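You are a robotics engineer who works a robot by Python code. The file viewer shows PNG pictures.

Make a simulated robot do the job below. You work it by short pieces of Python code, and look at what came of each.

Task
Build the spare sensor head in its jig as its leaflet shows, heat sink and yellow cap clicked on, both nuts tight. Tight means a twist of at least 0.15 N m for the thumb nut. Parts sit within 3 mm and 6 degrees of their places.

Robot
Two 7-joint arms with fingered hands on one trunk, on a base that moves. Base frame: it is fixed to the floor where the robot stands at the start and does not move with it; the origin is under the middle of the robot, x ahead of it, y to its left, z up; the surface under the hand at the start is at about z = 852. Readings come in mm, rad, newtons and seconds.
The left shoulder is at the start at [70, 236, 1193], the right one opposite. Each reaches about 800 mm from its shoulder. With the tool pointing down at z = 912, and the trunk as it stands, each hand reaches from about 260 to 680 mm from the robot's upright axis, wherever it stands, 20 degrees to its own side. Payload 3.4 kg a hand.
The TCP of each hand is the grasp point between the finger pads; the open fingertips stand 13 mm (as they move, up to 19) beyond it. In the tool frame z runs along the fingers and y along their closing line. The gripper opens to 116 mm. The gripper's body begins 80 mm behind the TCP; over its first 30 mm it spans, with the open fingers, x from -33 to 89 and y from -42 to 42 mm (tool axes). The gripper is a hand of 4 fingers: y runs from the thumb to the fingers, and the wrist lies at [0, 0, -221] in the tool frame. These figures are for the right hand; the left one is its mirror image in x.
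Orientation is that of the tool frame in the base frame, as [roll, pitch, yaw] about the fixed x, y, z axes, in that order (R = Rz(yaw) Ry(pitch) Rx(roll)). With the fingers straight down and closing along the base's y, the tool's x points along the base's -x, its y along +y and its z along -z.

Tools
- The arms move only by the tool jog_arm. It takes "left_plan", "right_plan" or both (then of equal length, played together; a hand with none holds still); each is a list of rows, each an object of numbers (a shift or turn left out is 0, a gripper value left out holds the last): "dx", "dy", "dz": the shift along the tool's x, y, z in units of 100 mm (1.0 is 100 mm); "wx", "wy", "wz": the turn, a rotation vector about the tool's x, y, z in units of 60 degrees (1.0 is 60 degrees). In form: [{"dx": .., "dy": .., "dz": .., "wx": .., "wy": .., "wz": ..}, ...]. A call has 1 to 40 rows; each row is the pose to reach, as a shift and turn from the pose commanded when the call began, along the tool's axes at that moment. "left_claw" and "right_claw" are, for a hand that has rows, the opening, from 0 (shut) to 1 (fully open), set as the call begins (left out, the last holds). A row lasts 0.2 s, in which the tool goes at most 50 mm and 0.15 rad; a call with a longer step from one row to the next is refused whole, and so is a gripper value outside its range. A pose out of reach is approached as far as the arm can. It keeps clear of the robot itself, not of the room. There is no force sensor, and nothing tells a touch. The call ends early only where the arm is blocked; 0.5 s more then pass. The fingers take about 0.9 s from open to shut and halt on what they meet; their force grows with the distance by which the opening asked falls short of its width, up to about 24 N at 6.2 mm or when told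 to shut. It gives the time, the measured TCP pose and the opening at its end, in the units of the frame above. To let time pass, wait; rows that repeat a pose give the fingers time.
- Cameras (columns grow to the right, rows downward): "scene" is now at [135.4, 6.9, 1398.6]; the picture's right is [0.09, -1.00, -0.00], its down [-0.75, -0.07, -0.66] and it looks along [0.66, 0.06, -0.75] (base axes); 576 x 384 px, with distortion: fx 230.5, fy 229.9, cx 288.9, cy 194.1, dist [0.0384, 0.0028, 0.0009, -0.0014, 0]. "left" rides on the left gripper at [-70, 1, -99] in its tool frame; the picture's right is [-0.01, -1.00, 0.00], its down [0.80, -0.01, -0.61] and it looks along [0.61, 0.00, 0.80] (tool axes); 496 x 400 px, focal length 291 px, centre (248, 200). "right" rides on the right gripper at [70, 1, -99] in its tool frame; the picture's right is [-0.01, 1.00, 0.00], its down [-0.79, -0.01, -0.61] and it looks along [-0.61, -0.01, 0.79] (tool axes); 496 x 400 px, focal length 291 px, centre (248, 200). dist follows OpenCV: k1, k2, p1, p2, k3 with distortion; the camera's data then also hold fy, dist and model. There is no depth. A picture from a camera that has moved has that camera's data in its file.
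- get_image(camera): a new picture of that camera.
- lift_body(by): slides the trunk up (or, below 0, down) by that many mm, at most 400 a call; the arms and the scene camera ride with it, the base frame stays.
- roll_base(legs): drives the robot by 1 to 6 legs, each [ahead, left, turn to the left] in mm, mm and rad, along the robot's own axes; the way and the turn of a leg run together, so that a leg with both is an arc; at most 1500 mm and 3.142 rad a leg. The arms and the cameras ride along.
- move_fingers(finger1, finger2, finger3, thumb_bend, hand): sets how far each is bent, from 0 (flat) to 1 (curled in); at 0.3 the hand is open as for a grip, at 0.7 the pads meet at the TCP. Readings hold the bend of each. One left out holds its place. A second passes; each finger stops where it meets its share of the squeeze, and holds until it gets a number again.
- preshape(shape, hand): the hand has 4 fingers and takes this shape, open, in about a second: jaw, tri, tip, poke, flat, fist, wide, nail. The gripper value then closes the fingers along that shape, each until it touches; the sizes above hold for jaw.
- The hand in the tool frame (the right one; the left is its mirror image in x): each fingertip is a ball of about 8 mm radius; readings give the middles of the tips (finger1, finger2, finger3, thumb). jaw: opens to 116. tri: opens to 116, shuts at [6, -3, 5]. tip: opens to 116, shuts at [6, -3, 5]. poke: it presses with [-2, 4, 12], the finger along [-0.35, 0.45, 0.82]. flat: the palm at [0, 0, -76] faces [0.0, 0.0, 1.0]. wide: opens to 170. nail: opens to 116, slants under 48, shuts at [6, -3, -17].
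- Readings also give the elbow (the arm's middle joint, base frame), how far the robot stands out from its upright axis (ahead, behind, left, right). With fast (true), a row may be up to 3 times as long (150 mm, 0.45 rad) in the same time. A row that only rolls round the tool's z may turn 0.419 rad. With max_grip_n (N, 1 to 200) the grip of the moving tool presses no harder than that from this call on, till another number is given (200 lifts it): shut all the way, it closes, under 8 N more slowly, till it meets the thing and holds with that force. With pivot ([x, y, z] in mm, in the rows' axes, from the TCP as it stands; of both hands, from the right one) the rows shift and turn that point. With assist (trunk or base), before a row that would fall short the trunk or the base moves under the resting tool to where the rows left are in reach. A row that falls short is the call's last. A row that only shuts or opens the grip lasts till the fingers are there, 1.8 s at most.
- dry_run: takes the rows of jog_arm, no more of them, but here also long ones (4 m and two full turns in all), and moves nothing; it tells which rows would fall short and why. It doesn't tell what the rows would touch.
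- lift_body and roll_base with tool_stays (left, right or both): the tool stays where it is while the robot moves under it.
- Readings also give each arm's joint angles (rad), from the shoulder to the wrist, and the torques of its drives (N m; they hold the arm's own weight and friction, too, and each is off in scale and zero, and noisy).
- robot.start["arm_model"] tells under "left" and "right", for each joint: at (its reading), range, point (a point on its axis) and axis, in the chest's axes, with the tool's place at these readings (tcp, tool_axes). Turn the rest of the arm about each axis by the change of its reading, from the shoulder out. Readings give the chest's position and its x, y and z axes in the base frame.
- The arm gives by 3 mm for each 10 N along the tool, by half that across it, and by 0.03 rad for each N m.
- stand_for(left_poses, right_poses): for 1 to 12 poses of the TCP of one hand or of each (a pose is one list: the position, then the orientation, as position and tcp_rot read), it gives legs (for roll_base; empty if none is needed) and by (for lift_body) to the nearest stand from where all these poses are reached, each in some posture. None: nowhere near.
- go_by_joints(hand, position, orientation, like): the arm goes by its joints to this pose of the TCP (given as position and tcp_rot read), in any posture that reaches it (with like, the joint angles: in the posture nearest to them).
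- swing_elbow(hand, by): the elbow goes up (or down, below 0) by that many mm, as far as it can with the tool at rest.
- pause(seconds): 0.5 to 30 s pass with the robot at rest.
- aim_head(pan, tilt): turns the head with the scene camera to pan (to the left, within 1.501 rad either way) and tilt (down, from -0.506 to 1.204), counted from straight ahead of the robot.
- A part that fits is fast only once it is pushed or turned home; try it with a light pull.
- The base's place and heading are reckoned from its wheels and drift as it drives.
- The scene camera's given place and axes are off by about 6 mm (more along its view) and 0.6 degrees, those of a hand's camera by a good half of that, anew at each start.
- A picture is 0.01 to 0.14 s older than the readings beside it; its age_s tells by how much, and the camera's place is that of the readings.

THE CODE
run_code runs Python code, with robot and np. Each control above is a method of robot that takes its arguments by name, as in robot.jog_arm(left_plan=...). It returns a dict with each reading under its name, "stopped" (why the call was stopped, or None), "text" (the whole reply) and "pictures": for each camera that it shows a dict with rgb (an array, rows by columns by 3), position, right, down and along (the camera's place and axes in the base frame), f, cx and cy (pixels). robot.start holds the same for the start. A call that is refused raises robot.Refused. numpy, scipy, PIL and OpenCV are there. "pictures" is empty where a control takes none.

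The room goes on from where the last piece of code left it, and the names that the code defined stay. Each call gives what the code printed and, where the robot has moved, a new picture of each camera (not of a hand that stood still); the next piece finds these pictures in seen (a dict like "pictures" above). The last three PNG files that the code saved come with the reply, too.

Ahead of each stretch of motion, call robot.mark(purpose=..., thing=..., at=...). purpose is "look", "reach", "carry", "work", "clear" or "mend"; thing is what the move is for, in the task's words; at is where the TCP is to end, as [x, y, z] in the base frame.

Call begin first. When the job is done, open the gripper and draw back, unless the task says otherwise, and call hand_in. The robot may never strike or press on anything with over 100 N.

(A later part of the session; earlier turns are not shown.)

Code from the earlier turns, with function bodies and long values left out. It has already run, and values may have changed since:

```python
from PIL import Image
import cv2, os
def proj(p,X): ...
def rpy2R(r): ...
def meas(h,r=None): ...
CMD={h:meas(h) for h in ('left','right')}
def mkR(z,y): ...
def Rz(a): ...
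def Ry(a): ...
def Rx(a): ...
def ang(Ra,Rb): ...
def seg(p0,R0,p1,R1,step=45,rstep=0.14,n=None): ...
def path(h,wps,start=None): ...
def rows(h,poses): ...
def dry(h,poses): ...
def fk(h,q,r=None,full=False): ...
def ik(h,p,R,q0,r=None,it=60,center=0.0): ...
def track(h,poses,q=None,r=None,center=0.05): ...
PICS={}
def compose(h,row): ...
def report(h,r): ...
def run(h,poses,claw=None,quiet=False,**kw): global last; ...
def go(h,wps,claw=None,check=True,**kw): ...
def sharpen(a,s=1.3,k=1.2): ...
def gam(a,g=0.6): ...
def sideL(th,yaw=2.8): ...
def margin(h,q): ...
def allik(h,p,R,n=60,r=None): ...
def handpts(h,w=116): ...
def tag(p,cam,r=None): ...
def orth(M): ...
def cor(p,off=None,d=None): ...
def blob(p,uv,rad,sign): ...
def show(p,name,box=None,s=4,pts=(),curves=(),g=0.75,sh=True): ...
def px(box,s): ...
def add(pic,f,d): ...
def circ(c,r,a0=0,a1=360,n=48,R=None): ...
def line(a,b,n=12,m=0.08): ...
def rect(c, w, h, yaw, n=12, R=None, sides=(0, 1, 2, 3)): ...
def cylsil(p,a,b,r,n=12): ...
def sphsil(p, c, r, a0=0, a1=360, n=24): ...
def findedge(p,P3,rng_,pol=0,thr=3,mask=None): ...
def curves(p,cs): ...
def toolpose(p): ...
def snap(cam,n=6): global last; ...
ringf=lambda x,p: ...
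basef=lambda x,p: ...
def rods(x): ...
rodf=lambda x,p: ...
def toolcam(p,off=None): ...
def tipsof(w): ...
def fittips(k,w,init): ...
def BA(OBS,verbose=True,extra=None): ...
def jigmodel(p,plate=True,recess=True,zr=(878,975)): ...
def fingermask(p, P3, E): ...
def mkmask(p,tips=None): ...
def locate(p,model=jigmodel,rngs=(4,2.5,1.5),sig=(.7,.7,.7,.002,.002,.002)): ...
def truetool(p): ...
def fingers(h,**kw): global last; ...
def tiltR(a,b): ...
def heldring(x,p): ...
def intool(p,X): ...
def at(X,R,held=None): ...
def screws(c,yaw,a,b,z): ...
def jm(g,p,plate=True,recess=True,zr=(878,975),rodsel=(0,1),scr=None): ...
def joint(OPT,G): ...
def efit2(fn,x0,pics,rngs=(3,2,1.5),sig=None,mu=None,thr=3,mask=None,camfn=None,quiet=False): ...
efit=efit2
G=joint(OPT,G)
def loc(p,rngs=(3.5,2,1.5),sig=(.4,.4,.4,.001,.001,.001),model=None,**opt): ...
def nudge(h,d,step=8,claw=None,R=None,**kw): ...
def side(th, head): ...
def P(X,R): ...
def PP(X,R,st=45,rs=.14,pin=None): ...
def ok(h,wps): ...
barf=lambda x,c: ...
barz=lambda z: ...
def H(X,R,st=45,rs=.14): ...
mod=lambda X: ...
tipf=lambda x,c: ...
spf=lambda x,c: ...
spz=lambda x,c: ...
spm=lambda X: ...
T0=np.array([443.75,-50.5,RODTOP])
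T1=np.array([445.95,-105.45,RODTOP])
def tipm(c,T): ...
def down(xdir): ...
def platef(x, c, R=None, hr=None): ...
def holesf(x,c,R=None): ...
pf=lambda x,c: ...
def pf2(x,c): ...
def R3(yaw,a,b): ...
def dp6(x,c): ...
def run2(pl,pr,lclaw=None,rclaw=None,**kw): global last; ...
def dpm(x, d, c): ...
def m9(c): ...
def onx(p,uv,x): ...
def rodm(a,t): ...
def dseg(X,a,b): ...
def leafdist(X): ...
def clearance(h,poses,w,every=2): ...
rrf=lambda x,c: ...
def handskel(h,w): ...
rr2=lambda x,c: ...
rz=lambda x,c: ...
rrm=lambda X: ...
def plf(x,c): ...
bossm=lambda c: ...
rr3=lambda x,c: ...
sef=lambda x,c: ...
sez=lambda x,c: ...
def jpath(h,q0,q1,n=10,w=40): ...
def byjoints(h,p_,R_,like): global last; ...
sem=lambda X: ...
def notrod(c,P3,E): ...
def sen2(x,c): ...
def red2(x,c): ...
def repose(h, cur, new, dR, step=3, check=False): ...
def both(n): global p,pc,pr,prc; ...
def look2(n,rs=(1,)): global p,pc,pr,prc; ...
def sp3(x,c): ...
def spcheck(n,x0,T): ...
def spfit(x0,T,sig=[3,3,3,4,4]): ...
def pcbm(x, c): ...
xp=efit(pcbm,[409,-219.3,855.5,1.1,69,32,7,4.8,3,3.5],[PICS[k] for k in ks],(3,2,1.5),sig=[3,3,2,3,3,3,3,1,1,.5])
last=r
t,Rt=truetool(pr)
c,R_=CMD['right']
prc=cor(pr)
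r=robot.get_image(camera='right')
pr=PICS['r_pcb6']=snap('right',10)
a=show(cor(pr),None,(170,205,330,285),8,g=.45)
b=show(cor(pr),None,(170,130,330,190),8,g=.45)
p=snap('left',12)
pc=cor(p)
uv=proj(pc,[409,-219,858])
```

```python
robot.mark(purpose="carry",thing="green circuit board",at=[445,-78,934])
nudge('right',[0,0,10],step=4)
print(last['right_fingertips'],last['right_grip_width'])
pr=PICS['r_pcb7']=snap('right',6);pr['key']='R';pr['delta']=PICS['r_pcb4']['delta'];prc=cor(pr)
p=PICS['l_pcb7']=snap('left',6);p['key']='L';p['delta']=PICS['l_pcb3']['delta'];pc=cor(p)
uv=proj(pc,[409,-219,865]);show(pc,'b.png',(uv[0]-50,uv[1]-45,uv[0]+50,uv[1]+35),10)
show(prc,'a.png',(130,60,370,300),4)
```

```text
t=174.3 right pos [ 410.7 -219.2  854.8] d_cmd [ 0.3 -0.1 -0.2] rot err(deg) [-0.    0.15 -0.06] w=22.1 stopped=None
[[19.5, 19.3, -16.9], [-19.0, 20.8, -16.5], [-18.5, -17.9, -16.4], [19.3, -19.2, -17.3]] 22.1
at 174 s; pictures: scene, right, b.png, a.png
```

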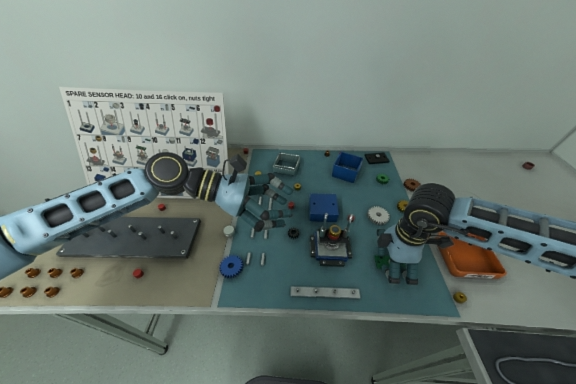

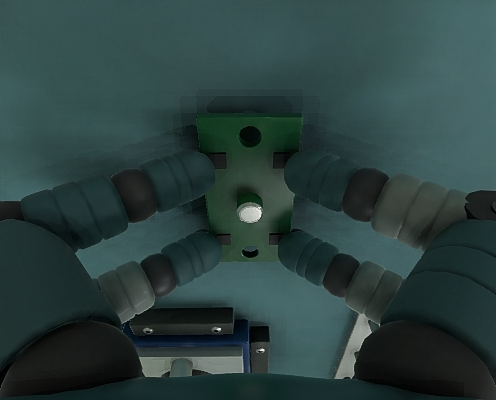

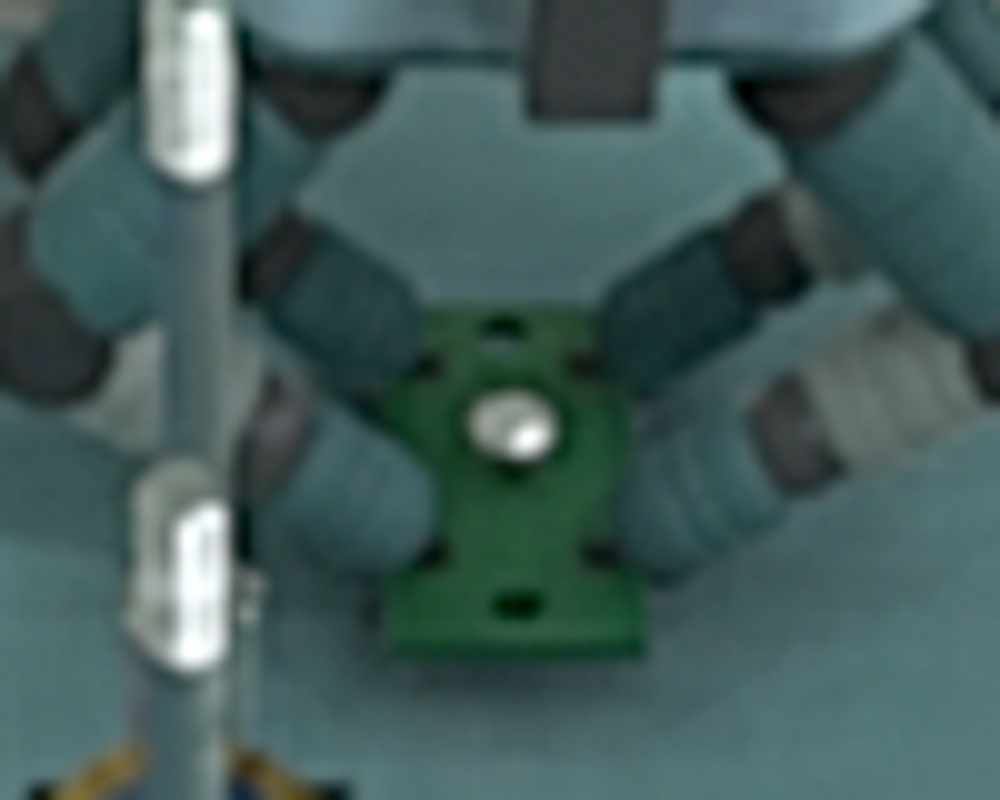

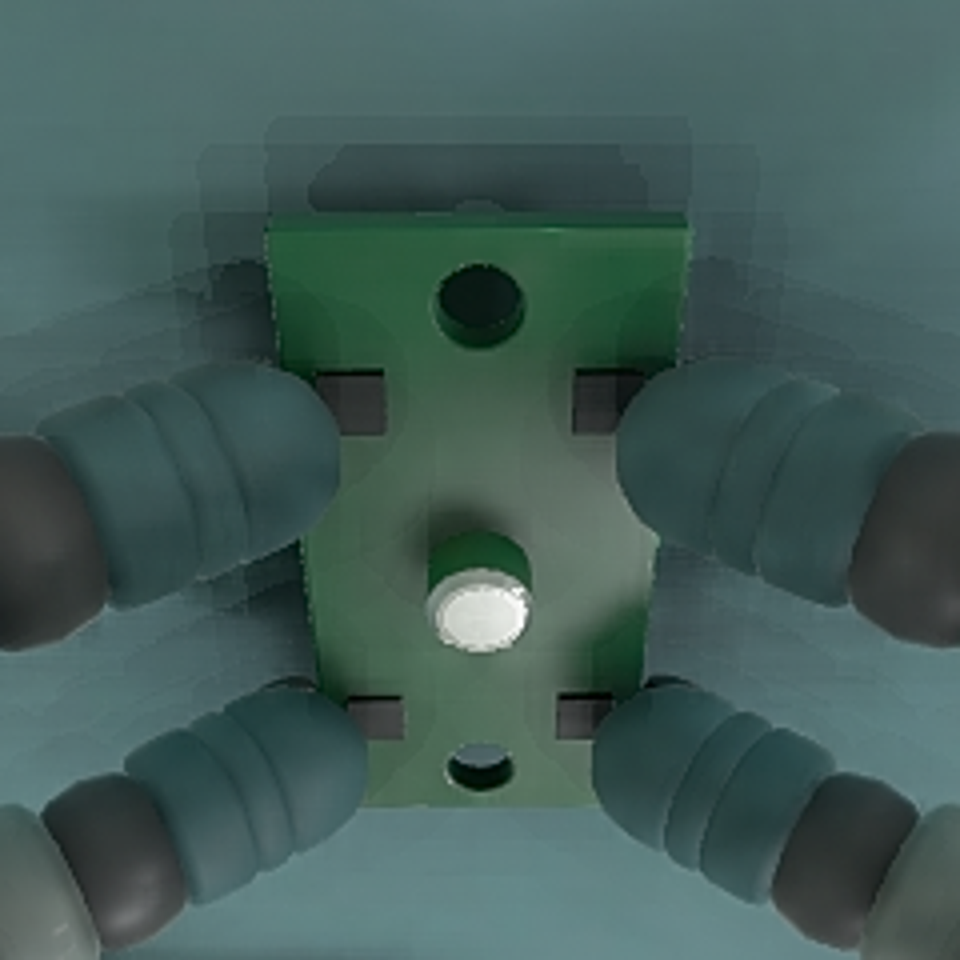

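```python
def pcb6(x,c,parts=(1,1,1,1)):
    R_=R3(x[3],x[4],x[5]);c0=np.array(x[:3]);n=R_[:,2];rs=rect(c0,34.2,68.2,0,14,R_)
    o=[(circ(c0+R_@[0,s*27.55,0],3.55,n=18,R=R_),-1) for s in(1,-1)]
    o+=[(circ(c0+n*7.0,4.6,20,160,10,R_) if c['position'][1]<c0[1] else circ(c0+n*7.0,4.8,200,340,10,R_),1)]
    near=1 if c['position'][1]>c0[1] else 3
    o+=[(rs[4-near][3:11],(-.3,.3,-1)),(rs[near],(0,1,0))]
    for s in (0,2): o+=[(rs[s][5:9],(-.3,.3,-1)),(rs[s][:2] if (s==0)==(near==3) else rs[s][-2:],(-.3,.3,-1))]
    return o
def pcbtool(pr,x0):
    t,Rt=truetool(pr);x=efit(pcb6,x0,[pr],(3,2,1.5),sig=[3,3,3,3,3,3])
    print(' in tool',Rt.T@(x[:3]-t),'n',Rt.T@R3(*x[3:6])[:,2]);return x
x5=pcbtool(PICS['r_pcb5'],[409.2,-219.9,855.2,0,0,1.7]);x7=pcbtool(PICS['r_pcb7'],[409.2,-219.9,864,0,0,1.7])
nudge('right',[0,0,16],step=8)
print(last['right_fingertips'],last['right_grip_width'])
pr=PICS['r_pcb8']=snap('right',6);pr['key']='R';pr['delta']=PICS['r_pcb4']['delta'];prc=cor(pr)
x8=pcbtool(pr,x7+[0,0,16,0,0,0])
show(prc,'a.png',(130,60,370,300),4,curves=curves(prc,pcb6(x8,prc)))
```

```text
fit [ 409.56 -218.81  854.45    0.98    0.73   -0.75] n 70 of 80 med px 0.17 inl 0.7
 in tool [-0.43  0.17 -9.88] n [ 0.01  0.01 -1.  ]
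fit [ 408.76 -219.32  862.9     1.69    1.74    0.45] n 68 of 80 med px 0.14 inl 0.87
 in tool [-0.35  0.58 -8.18] n [ 0.03 -0.01 -1.  ]
t=175.2 right pos [ 410.6 -219.9  872.4] d_cmd [ 0.2 -0.8  1.4] rot err(deg) [-0.    0.03  0.05] w=22.1 stopped=None
[[19.5, 19.3, -16.9], [-19.0, 20.8, -16.5], [-18.7, -19.5, -16.3], [19.3, -19.2, -17.3]] 22.1
fit [ 409.82 -220.25  878.54    1.94    1.4     2.08] n 60 of 80 med px 0.17 inl 0.92
 in tool [ 0.01  0.46 -8.76] n [ 0.02 -0.04 -1.  ]
at 175 s; pictures: scene, right, a.png
```

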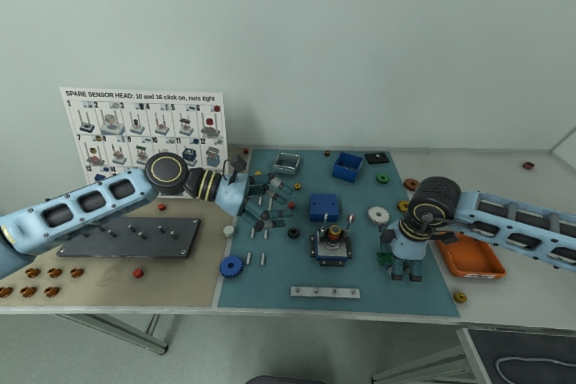

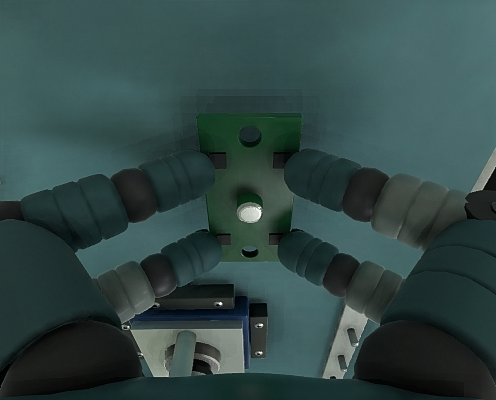

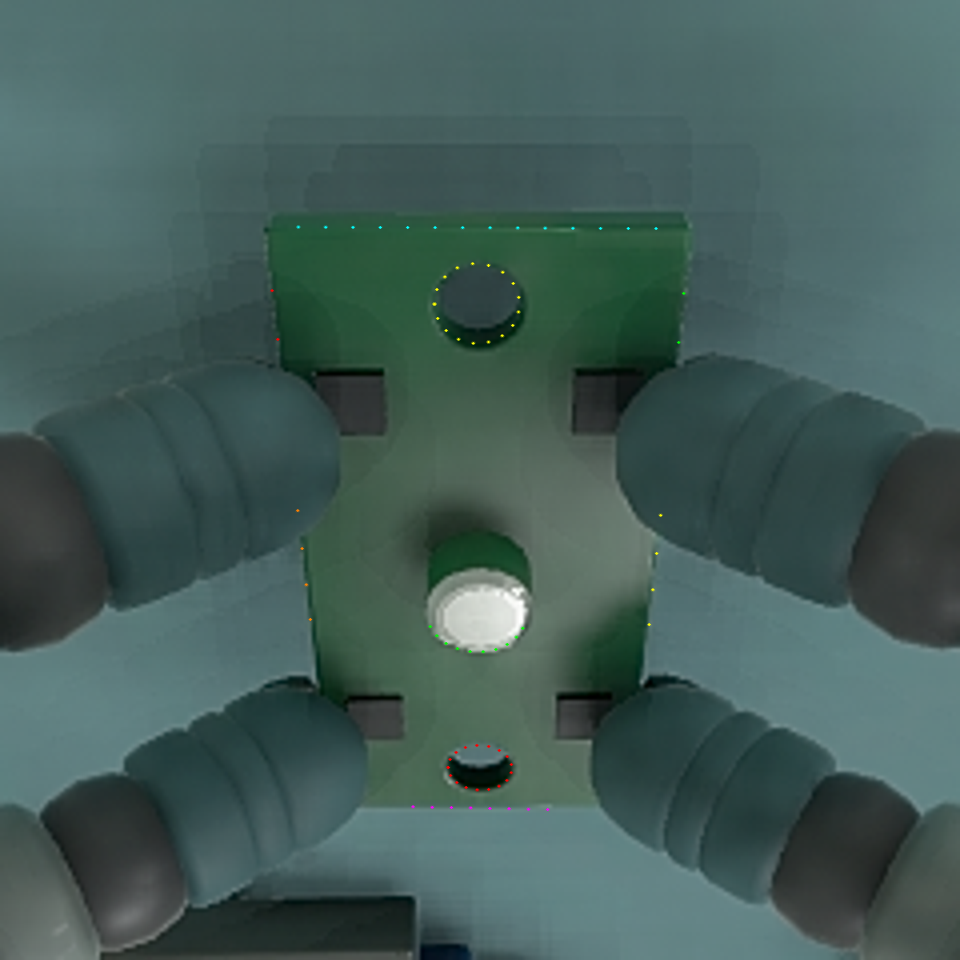

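```python
Rr=down(G[2]-90)
HP=np.array([-0.2,0.5,-8.5]);C0=(np.array(T0)+np.array(T1))/2
tg=lambda X:np.array(X,float)-Rr@HP
go('right',[(tg([413,-205,935]),Rr,20),(tg([425,-165,1005]),Rr,25),(tg([437,-120,1016]),Rr,22),(tg([C0[0]+.5,C0[1],1007]),Rr,14)])
def look3(n):
    global p,pc,pr,prc
    p=PICS['l_'+n]=snap('left',6);p['key']='L';pc=loc(p,recess=False,rodsel=(0,),zr=(945,975),scr=['s_ln','s_lf','s_nr','s_nl','s_fl','s_fr'],sig=(.8,.8,.8,.0015,.0015,.0015))
    pr=PICS['r_'+n]=snap('right',6);pr['key']='R';prc=loc(pr,recess=False,rodsel=(1,),zr=(945,975),scr=['s_rn','s_rf','s_nr','s_fr'],sig=(1.5,1.5,1.5,.002,.002,.002))
look3('pcb9')
t,Rt=truetool(pr);X=t+Rt@HP;print(X)
x=efit(pcb6,[*X,2.5,1,0],[pr,p],(3,2,1.5),sig=[3,3,3,3,3,3])
R_=R3(*x[3:6]);print([x[:3]+R_@[0,s*27.55,-3]-np.array(T) for s,T in((1,T0),(-1,T1))])
show(prc,'a.png',(130,20,370,280),4,curves=curves(prc,pcb6(x,prc)+tipm(prc,np.array(T0))+tipm(prc,np.array(T1))))
uv=proj(pc,X);show(pc,'b.png',(uv[0]-60,max(uv[1]-50,0),uv[0]+60,uv[1]+60),9,curves=curves(pc,pcb6(x,pc)+tipm(pc,np.array(T0))+tipm(pc,np.array(T1))))
```

```text
t=178.5 right pos [445.7 -76.7 999.5] d_cmd [-0.16  1.45  1.  ] rot err(deg) [-0.12  0.26 -0.22] w=22.0 stopped=None
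fit [-0.55  0.21 -1.12  0.    0.   -0.  ] n 162 of 174 med px 0.19 inl 0.88
 delta [-0.55  0.21 -1.12] [ 0.04  0.07 -0.  ]
fit [-0.32  0.73  2.96 -0.    0.    0.  ] n 125 of 148 med px 0.27 inl 0.72
 delta [-0.32  0.73  2.96] [-0.1   0.12  0.15]
[ 445.3   -77.06 1008.01]
fit [ 445.36  -77.08 1008.08    1.98    0.54   -2.06] n 114 of 160 med px 0.32 inl 0.66
[array([0.77, 0.98, 8.04]), array([0.47, 0.87, 7.53])]
at 179 s; pictures: scene, right, a.png, b.png
```

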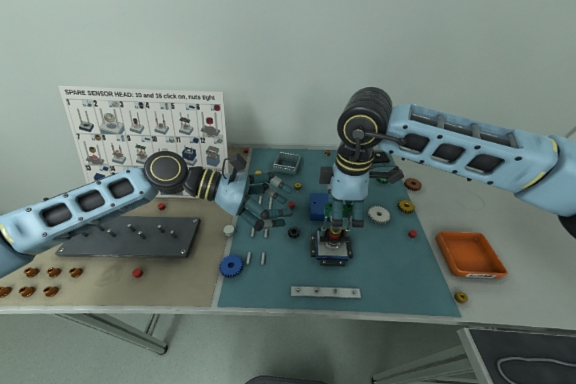

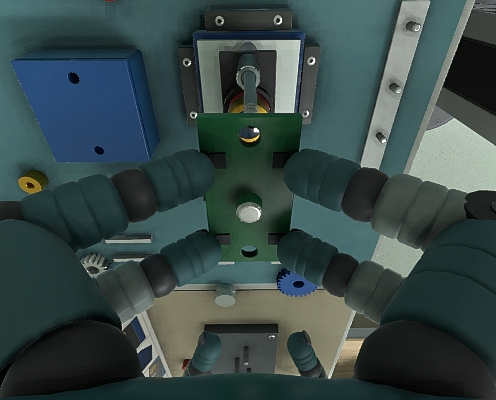

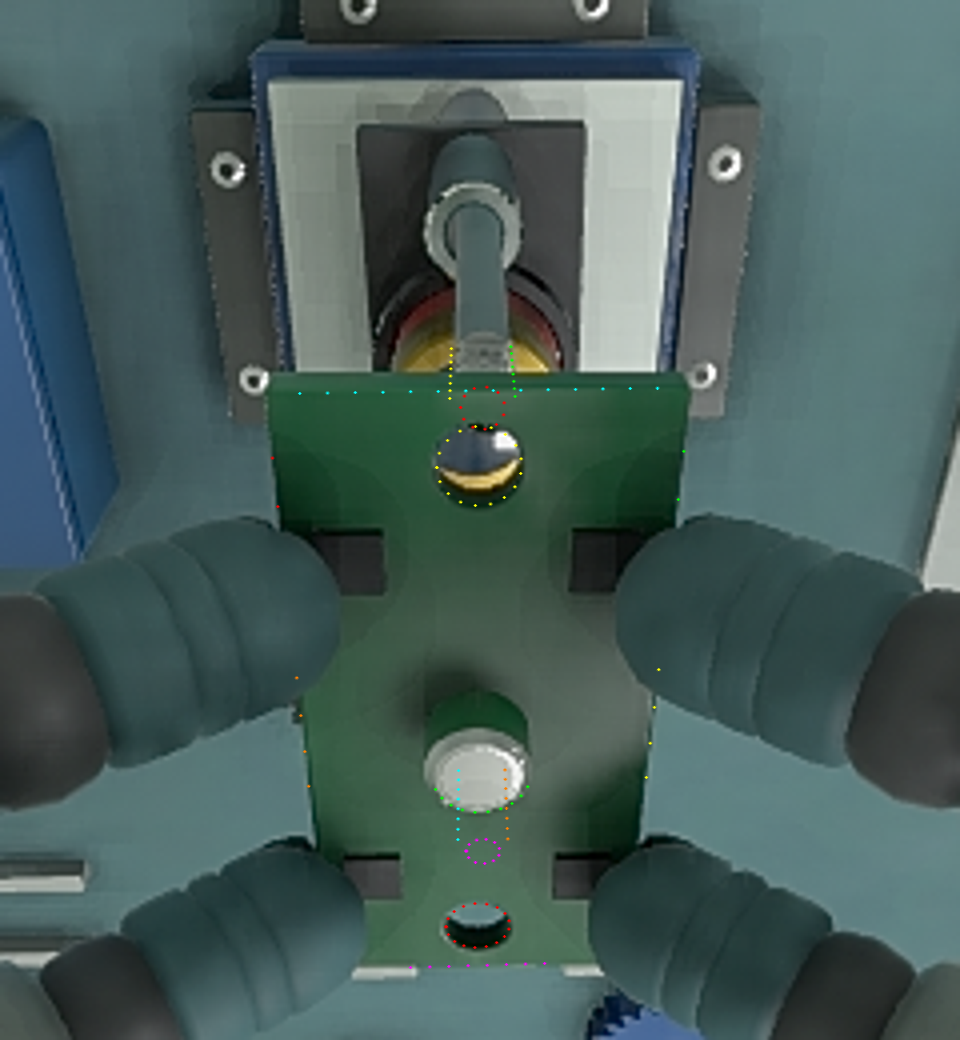

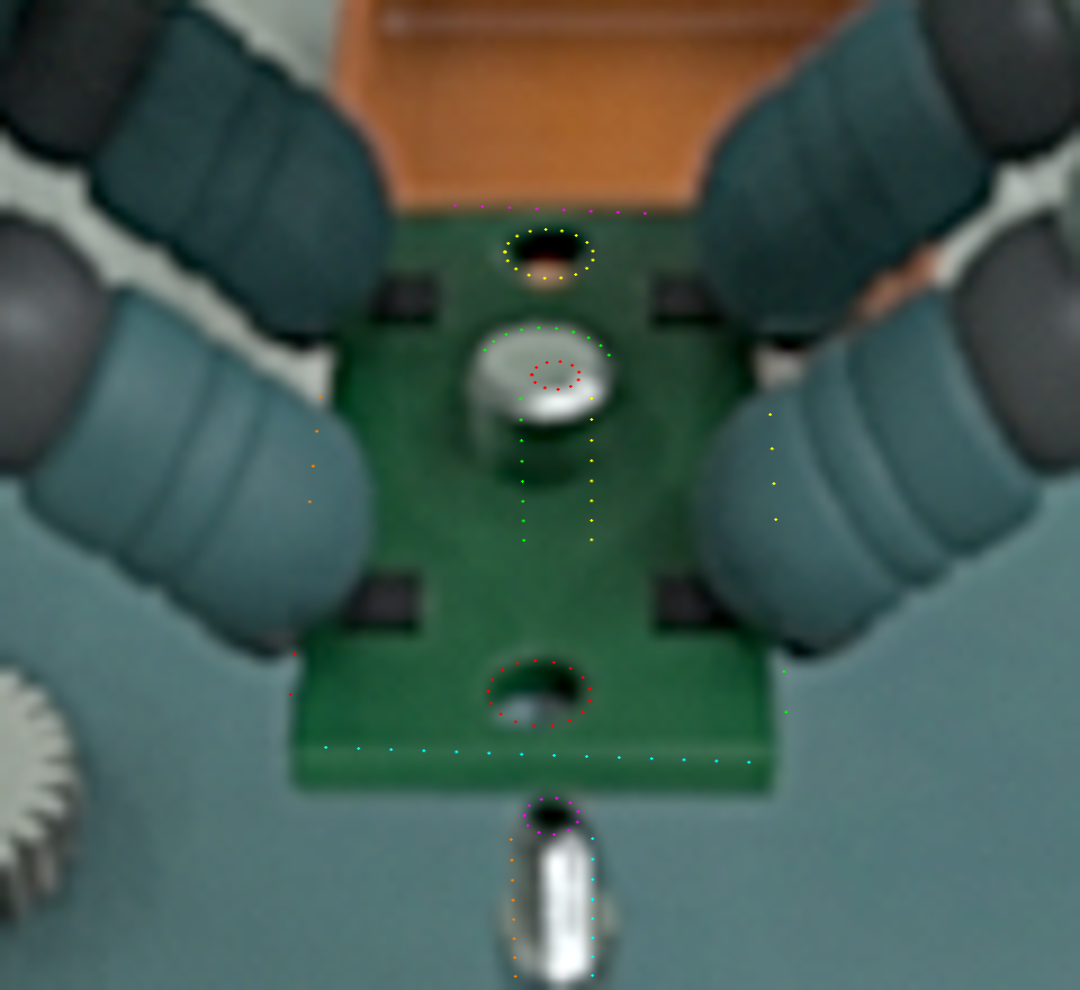

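```python
def pcb7(x,c):
    R_=R3(x[3],x[4],x[5]);c0=np.array(x[:3]);n=R_[:,2];rs=rect(c0,34.0,68.2,0,14,R_);rb=rect(c0-3*n,34.0,68.2,0,14,R_)
    if c['key']=='R':
        o=[(circ(c0+R_@[0,s*27.55,0],3.65,20,160,10,R_),-1) for s in(1,-1)]
        o+=[(rs[1][3:11],(-.3,.3,-1)),(rs[3],(0,1,0)),(rb[3],(-.3,.3,-1))]
        o+=[(rs[0][:2],(-.3,.3,-1)),(rs[2][-2:],(-.3,.3,-1)),(rs[0][6:9],(-.3,.3,-1)),(rs[2][5:8],(-.3,.3,-1))]
    else:
        o=[(circ(c0+R_@[0,s*27.55,0],3.55,180,360,10,R_),-1) for s in(1,-1)]
        o+=[(rs[3][3:11],(-1,.3,0)),(rb[1],(-.3,.3,-1)),(line(c0+R_@[17,28,0],c0+R_@[17,34,0],4),(-.3,.3,-1)),(line(c0+R_@[-17,34,0],c0+R_@[-17,28,0],4),(-.3,.3,-1))]
    return o
def platecheck(fn,x0,th=3,box=(130,20,370,280),sig=[3,3,3,3,3,1]):
    x=efit(fn,x0,[pr,p],(2.5,2,1.5),sig=sig)
    R_=R3(*x[3:6]);print([x[:3]+R_@[0,s*27.55,-th]-np.array(T) for s,T in((1,T0),(-1,T1))])
    a=show(prc,None,box,3,curves=curves(prc,fn(x,prc)+tipm(prc,np.array(T0))+tipm(prc,np.array(T1))))
    uv=proj(pc,x[:3]).astype(int);v0=max(uv[1]-55,0);b=show(pc,None,(uv[0]-55,v0,uv[0]+55,v0+110),7,curves=curves(pc,fn(x,pc)+tipm(pc,np.array(T0))+tipm(pc,np.array(T1))))
    h=max(a.shape[0],b.shape[0]);Image.fromarray(np.hstack([np.pad(k,((0,h-k.shape[0]),(0,0),(0,0))) for k in(a,b)])).save('a.png');return x
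x=platecheck(pcb7,[445.4,-77.1,1008,2.2,.5,0])
nudge('right',[C0[0]-x[0],C0[1]-x[1],-5.7],step=3)
look3('pcb10');x=platecheck(pcb7,[444.9,-77.9,1002.3,2.2,.5,0])
```

```text
fit [ 445.36  -76.9  1008.22    1.99    0.35   -0.22] n 95 of 116 med px 0.15 inl 0.83
[array([0.66, 1.15, 8.09]), array([0.38, 1.03, 7.75])]
t=179.6 right pos [444.8 -78.5 992.9] d_cmd [-0.55  0.73  0.1 ] rot err(deg) [-0.12  0.14 -0.22] w=22.0 stopped=None
fit [-1.01  0.19 -1.22  0.    0.    0.  ] n 167 of 174 med px 0.18 inl 0.84
 delta [-1.01  0.19 -1.22] [0.04 0.   0.01]
fit [ 0.64 -0.63  2.09 -0.    0.    0.  ] n 123 of 148 med px 0.3 inl 0.74
 delta [ 0.64 -0.63  2.09] [-0.13  0.1   0.14]
fit [ 444.37  -78.07 1003.53    2.38    0.53   -0.73] n 101 of 116 med px 0.29 inl 0.78
[array([-0.49, -0.01,  3.48]), array([-0.4 , -0.11,  2.98])]
at 180 s; pictures: scene, right, a.png
```

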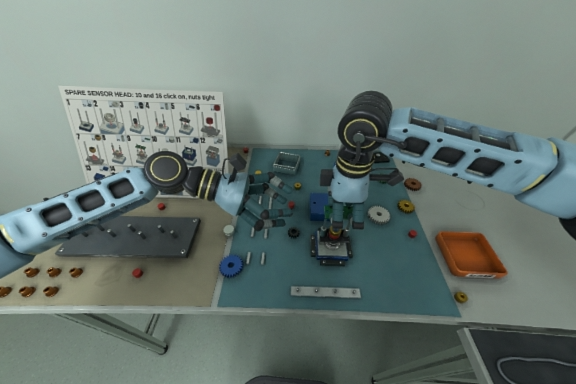

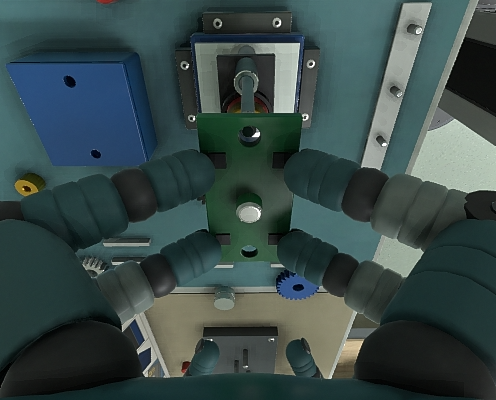

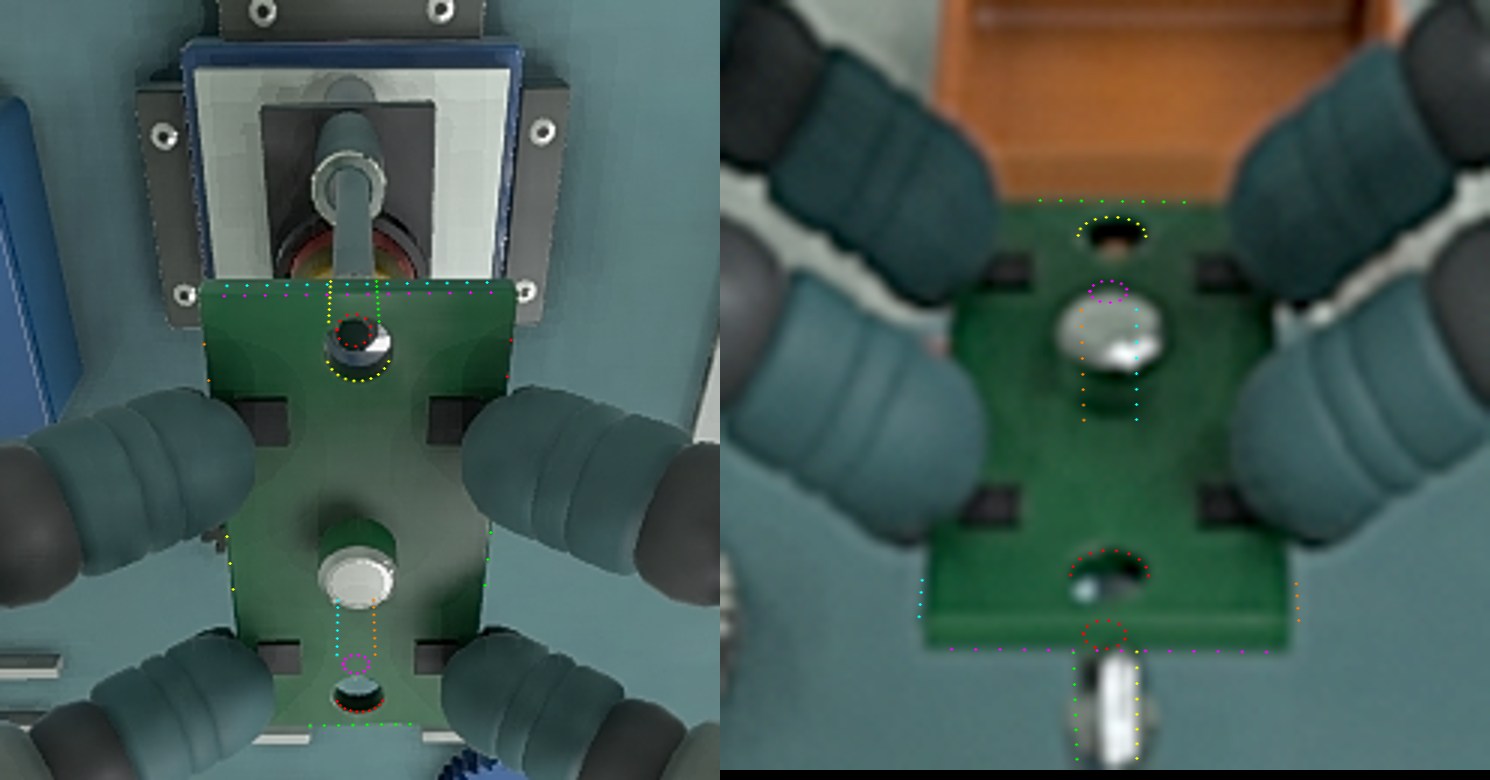

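```python
c,R_=CMD['right']
go('right',[(c+[0.45,0,-1.5],R_,2),(c+[0.45,0,-11],R_,2.5)],check=False)
look3('pcb11');x=platecheck(pcb7,[444.9,-77.9,991.7,2.3,.5,0]);print(last['right_fingertips'])
```

```text
t=181.6 right pos [445.  -79.4 981.4] d_cmd [-0.8  -0.17 -0.4 ] rot err(deg) [-0.12  0.14 -0.22] w=21.7 stopped=None
fit [-0.99  0.1  -1.27  0.    0.    0.  ] n 168 of 174 med px 0.21 inl 0.82
 delta [-0.99  0.1  -1.27] [0.04 0.01 0.01]
fit [ 0.1   0.6   2.49 -0.    0.    0.  ] n 106 of 148 med px 0.22 inl 0.7
 delta [0.1  0.6  2.49] [-0.04  0.07  0.07]
fit [444.89 -78.04 992.05   2.14   0.49   0.2 ] n 50 of 116 med px 0.08 inl 0.82
[array([ 0.1 ,  0.01, -8.02]), array([-0.05, -0.1 , -8.49])]
[[19.5, 19.3, -16.9], [-19.4, 18.8, -16.5], [-18.8, -18.8, -16.5], [18.0, -19.5, -16.8]]
at 182 s; pictures: scene, right, a.png
```

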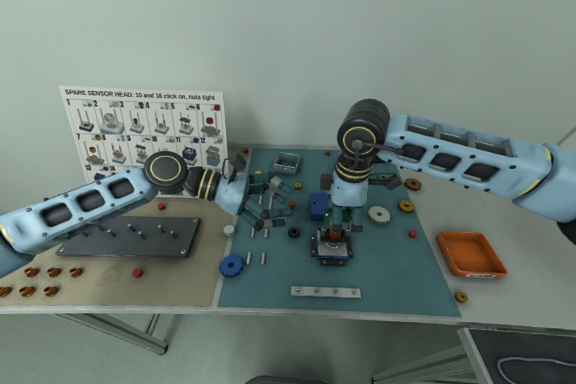

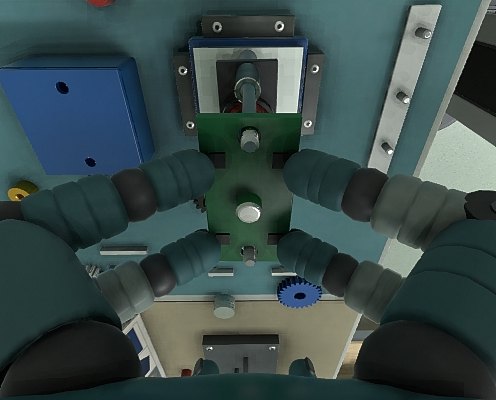

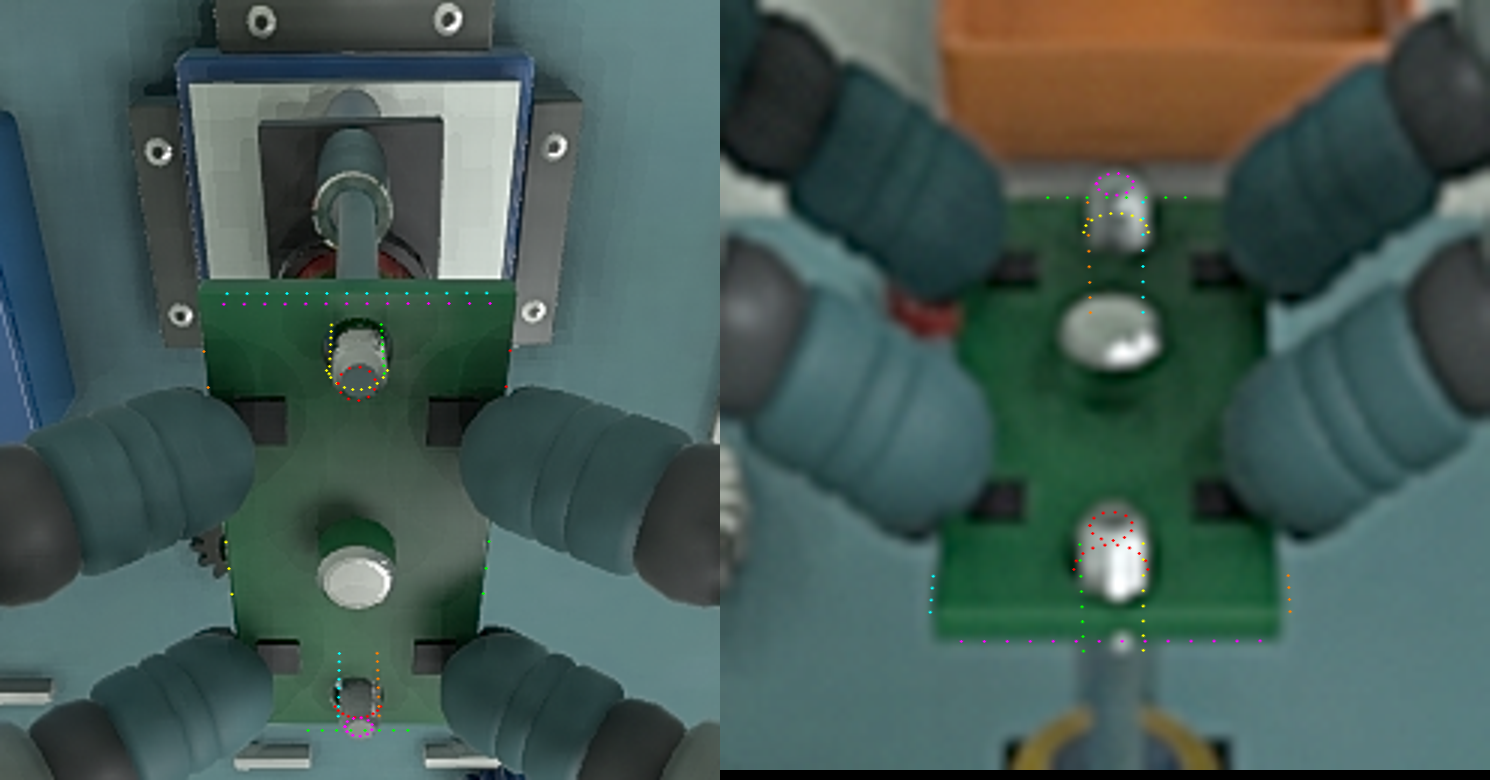

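```python
c,R_=CMD['right']
go('right',[(c+[0,0.2,-40],R_,8),(c+[0,0.2,-48],R_,3)],check=False)
print(last['right_fingertips'],last['right_joint torques'])
look3('pcb12')
X=np.array([444.85,-78,943.1]);x=[*X,2.3,0,0]
uv=proj(pc,X).astype(int);show(pc,'b.png',(uv[0]-55,uv[1]-55,uv[0]+55,uv[1]+65),8,curves=curves(pc,pcb7(x,pc)))
```

```text
t=183.7 right pos [445.4 -78.9 934.5] d_cmd [-0.4   0.13  0.7 ] rot err(deg) [-0.12  0.14 -0.1 ] w=22.2 stopped=None
[[19.5, 19.3, -16.9], [-18.9, 19.1, -16.9], [-18.8, -18.8, -16.5], [19.0, -18.9, -18.1]] [10.3, 2.1, 4.2, -0.26, -0.37, 1.35, 0.04]
fit [-0.67 -0.06 -0.7  -0.    0.    0.  ] n 163 of 174 med px 0.17 inl 0.88
 delta [-0.67 -0.06 -0.7 ] [-0.02  0.07  0.  ]
fit [ 0.97  0.94  2.26 -0.    0.    0.  ] n 109 of 148 med px 0.22 inl 0.74
 delta [0.97 0.94 2.26] [-0.12  0.07  0.03]
at 184 s; pictures: scene, right, b.png
```

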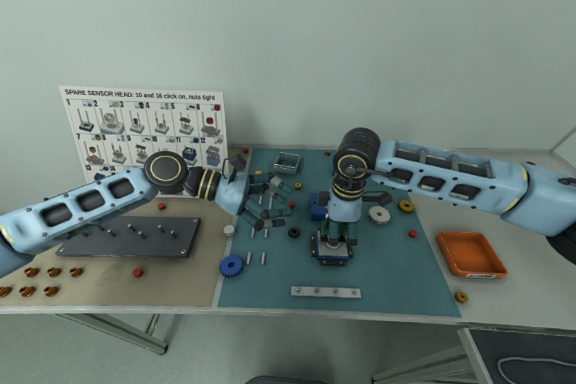

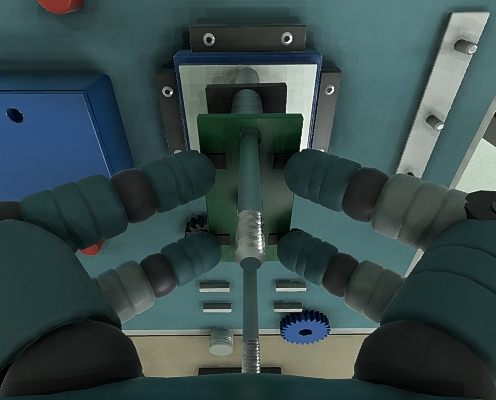

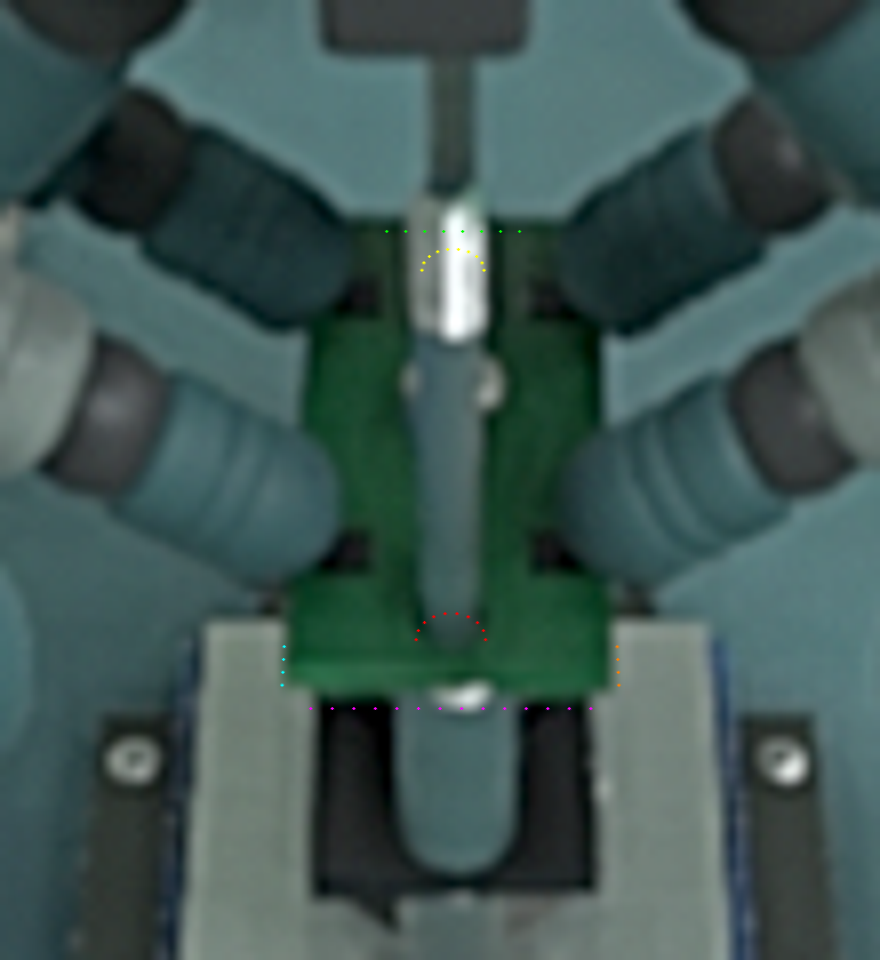

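```python
c,R_=CMD['right']
go('right',[(c+[0,0,-1.7],R_,3)],check=False)
robot.mark(purpose="clear",thing="green circuit board",at=[445,-190,1025])
c,R_=CMD['right']
ps=[(c,R_)]*2+path('right',[(c+[0,0,12],R_,12),([445.5,-80,1012],R_,40),([447,-110,1024],R_,35),([450,-190,1025],R_,40)])
print(dry('right',ps)[:30])
run('right',ps,0.40,max_grip_n=200)
look3('pcb13')
x=efit(pcb7,[444.85,-78,943.1,2.3,0,0],[pr,p],(2.5,2,1.5),sig=[3,3,3,3,3,1],mask=notrod)
uv=proj(pc,X).astype(int);a=show(pc,None,(uv[0]-45,uv[1]-55,uv[0]+45,uv[1]+65),7,curves=curves(pc,pcb7(x,pc)))
uv=proj(prc,X).astype(int);b=show(prc,None,(uv[0]-45,uv[1]-60,uv[0]+45,uv[1]+60),7,curves=curves(prc,pcb7(x,prc)))
Image.fromarray(np.hstack([a,b])).save('a.png')
```

```text
t=184.1 right pos [445.4 -78.8 934.2] d_cmd [-0.4   0.23  2.1 ] rot err(deg) [-0.06  0.15 -0.1 ] w=22.2 stopped=None
every row is in reach
right fi
t=188.0 right pos [ 450.8 -190.1 1025.7] d_cmd [ 0.8 -0.1  0.7] rot err(deg) [-0.12  0.26 -0.22] w=45.9 stopped=None
fit [-0.44 -0.56 -0.57 -0.    0.   -0.  ] n 159 of 174 med px 0.2 inl 0.89
 delta [-0.44 -0.56 -0.57] [-0.04  0.01 -0.  ]
fit [ 1.27 -1.65  2.49  0.    0.    0.  ] n 134 of 148 med px 0.21 inl 0.92
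 delta [ 1.27 -1.65  2.49] [0.02 0.15 0.02]
fit [445.08 -78.8  943.97   1.66   0.21  -0.09] n 54 of 116 med px 0.11 inl 0.81
at 188 s; pictures: scene, right, a.png
```

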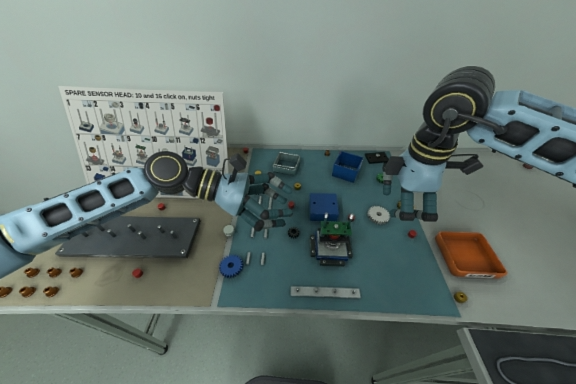

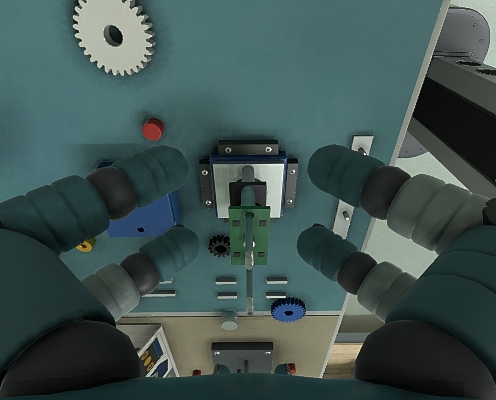

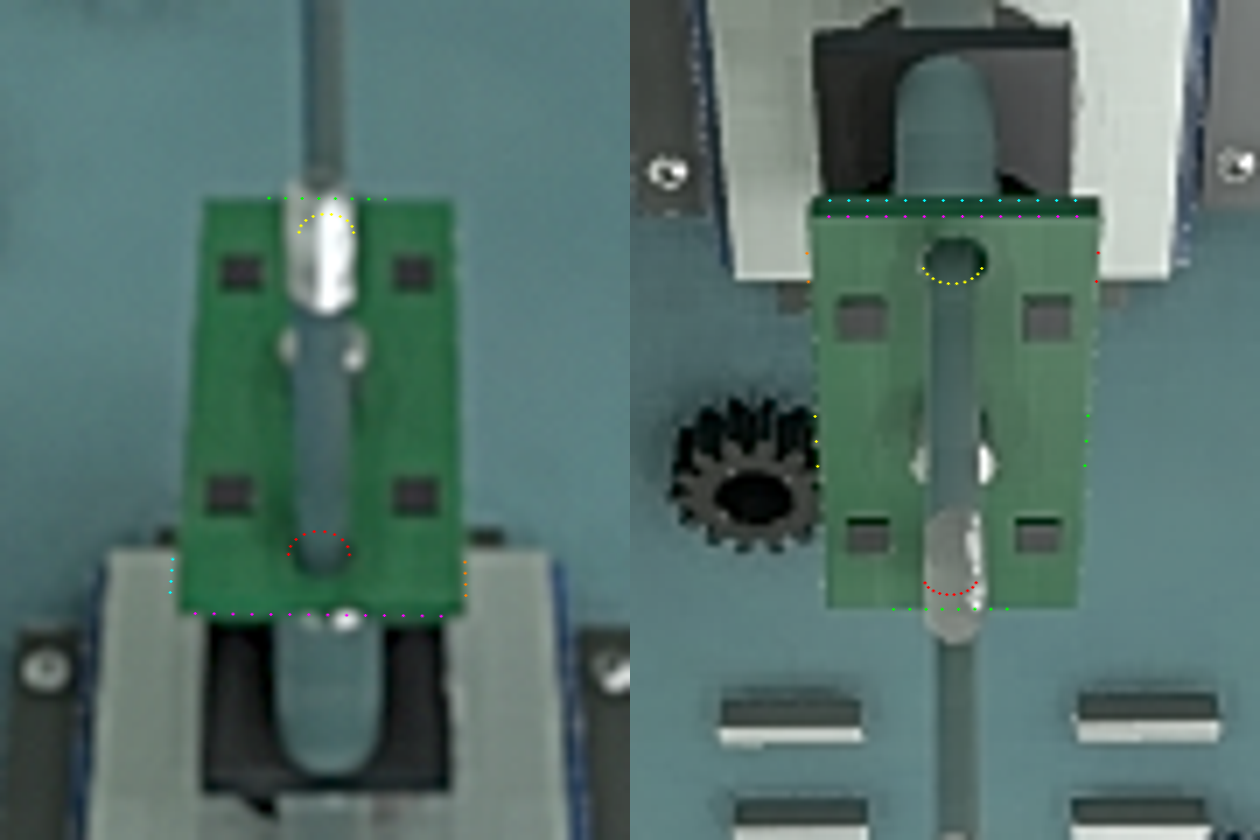

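```python
ims=[];names=[]
for k,q in PICS.items():
    if 'position' not in q or 'cam' not in q: continue
    try: c=cor(q)
    except Exception as e: continue
    X=np.array([468,200,862.]);d=(X-c['position'])@c['along']
    if d<30: continue
    uv=proj(c,X);h,w=q['rgb'].shape[:2]
    if 20<uv[0]<w-20 and 20<uv[1]<h-20 and d<330:
        r=int(35*c['f']/d);im=show(c,None,(uv[0]-r,uv[1]-r,uv[0]+r,uv[1]+r),6);im=cv2.resize(im,(380,380));cv2.putText(im,k,(5,20),0,.7,(255,0,0),2);ims.append(im);names.append((k,round(d),q['R'][:,2].round(2).tolist(),q['tcp'].round().tolist()))
for n in names: print(n)
ims=ims[:15]
while len(ims)%5: ims.append(ims[0]*0)
Image.fromarray(np.vstack([np.hstack(ims[i:i+5]) for i in range(0,len(ims),5)])).save('a.png')
show(PICS['leaf2'],'b.png',None,3)
```

```text
Traceback (most recent call last):
  File "code127", line 14, in <module>
    Image.fromarray(np.vstack([np.hstack(ims[i:i+5]) for i in range(0,len(ims),5)])).save('a.png')
                    ~~~~~~~~~^^^^^^^^^^^^^^^^^^^^^^^^^^^^^^^^^^^^^^^^^^^^^^^^^^^^^^
ValueError: need at least one array to concatenate
at 188 s; pictures: none, as the robot has not moved
```

```python
ims=[];names=[]
for k,q in PICS.items():
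    if 'position' not in q or 'cam' not in q: continue
    try: c=cor(q)
    except Exception as e: print(k,e);continue
    X=np.array([468,200,862.]);d=(X-c['position'])@c['along']
    if d<30: continue
    uv=proj(c,X);h,w=q['rgb'].shape[:2]
    if 20<uv[0]<w-20 and 20<uv[1]<h-20 and d<700: names.append((round(d),k))
names.sort();print(names)
for d,k in names[:15]:
    c=cor(PICS[k]);uv=proj(c,X);r=int(35*c['f']/d);im=show(c,None,(uv[0]-r,uv[1]-r,uv[0]+r,uv[1]+r),8);im=cv2.resize(im,(380,380));cv2.putText(im,k,(5,20),0,.7,(255,0,0),2);ims.append(im)
while len(ims)%5: ims.append(ims[0]*0)
Image.fromarray(np.vstack([np.hstack(ims[i:i+5]) for i in range(0,len(ims),5)])).save('a.png')
show(PICS['leaf2'],'b.png',None,3)
for k in ['l_dp1','l_dp2','l_dp5','l_dp7','l_dp9','l_rr1','l_rr2','l_rr4','l_bar1','l_ring1']: q=PICS[k];print(k,q['tcp'],'z',q['R'][:,2],'x',q['R'][:,0])
```

```text
[(348, 'r_pcb12'), (351, 'r_se7'), (356, 'l_dp12'), (356, 'r_se6'), (370, 'r_se5'), (379, 'l_dp13'), (385, 'r_pcb11'), (394, 'r_pcb10'), (397, 'r_pcb9'), (418, 'l_dp11'), (425, 'r_se8'), (429, 'l_dp10'), (431, 'l_dp9'), (489, 'r_pcb13'), (516, 'r_sq11'), (516, 'r_sq9'), (517, 'r_pcb0'), (517, 'r_sq10'), (517, 'r_sq12'), (517, 'r_sq3'), (517, 'r_sq4'), (517, 'r_sq5'), (517, 'r_sq6'), (627, 's1'), (627, 's4'), (627, 's5'), (628, 'S0'), (628, 's2'), (630, 's3')]
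l_dp1 [358.6 260.7 923. ] z [ 0.  0. -1.] x [-0.92  0.38 -0.  ]
l_dp2 [339.7 269.3 876.5] z [ 0.  0. -1.] x [-0.93  0.37  0.  ]
l_dp5 [349.2 258.8 890.5] z [ 0.  0. -1.] x [-0.74  0.68 -0.  ]
l_dp7 [345.3 251.4 870.3] z [ 0. -0. -1.] x [-0.73  0.68 -0.  ]
l_dp9 [ 447.8  -96.7 1024.3] z [-0.04  0.01 -1.  ] x [-0.04  1.    0.01]
l_rr1 [762.2 148.8 943.9] z [ 0.76 -0.07 -0.64] x [-0.64  0.06 -0.77]
l_rr2 [791.7 152.5 904.8] z [ 0.75 -0.16 -0.64] x [-0.63  0.13 -0.77]
l_rr4 [788.3 154.  881.7] z [ 0.75 -0.16 -0.64] x [-0.63  0.14 -0.77]
l_bar1 [317.2 495.  954.2] z [ 0.88 -0.19 -0.44] x [-0.43  0.09 -0.9 ]
l_ring1 [400.8  34.5 977.3] z [ 0.05 -0.92 -0.38] x [-0.01  0.38 -0.93]
at 188 s; pictures: a.png, b.png
```

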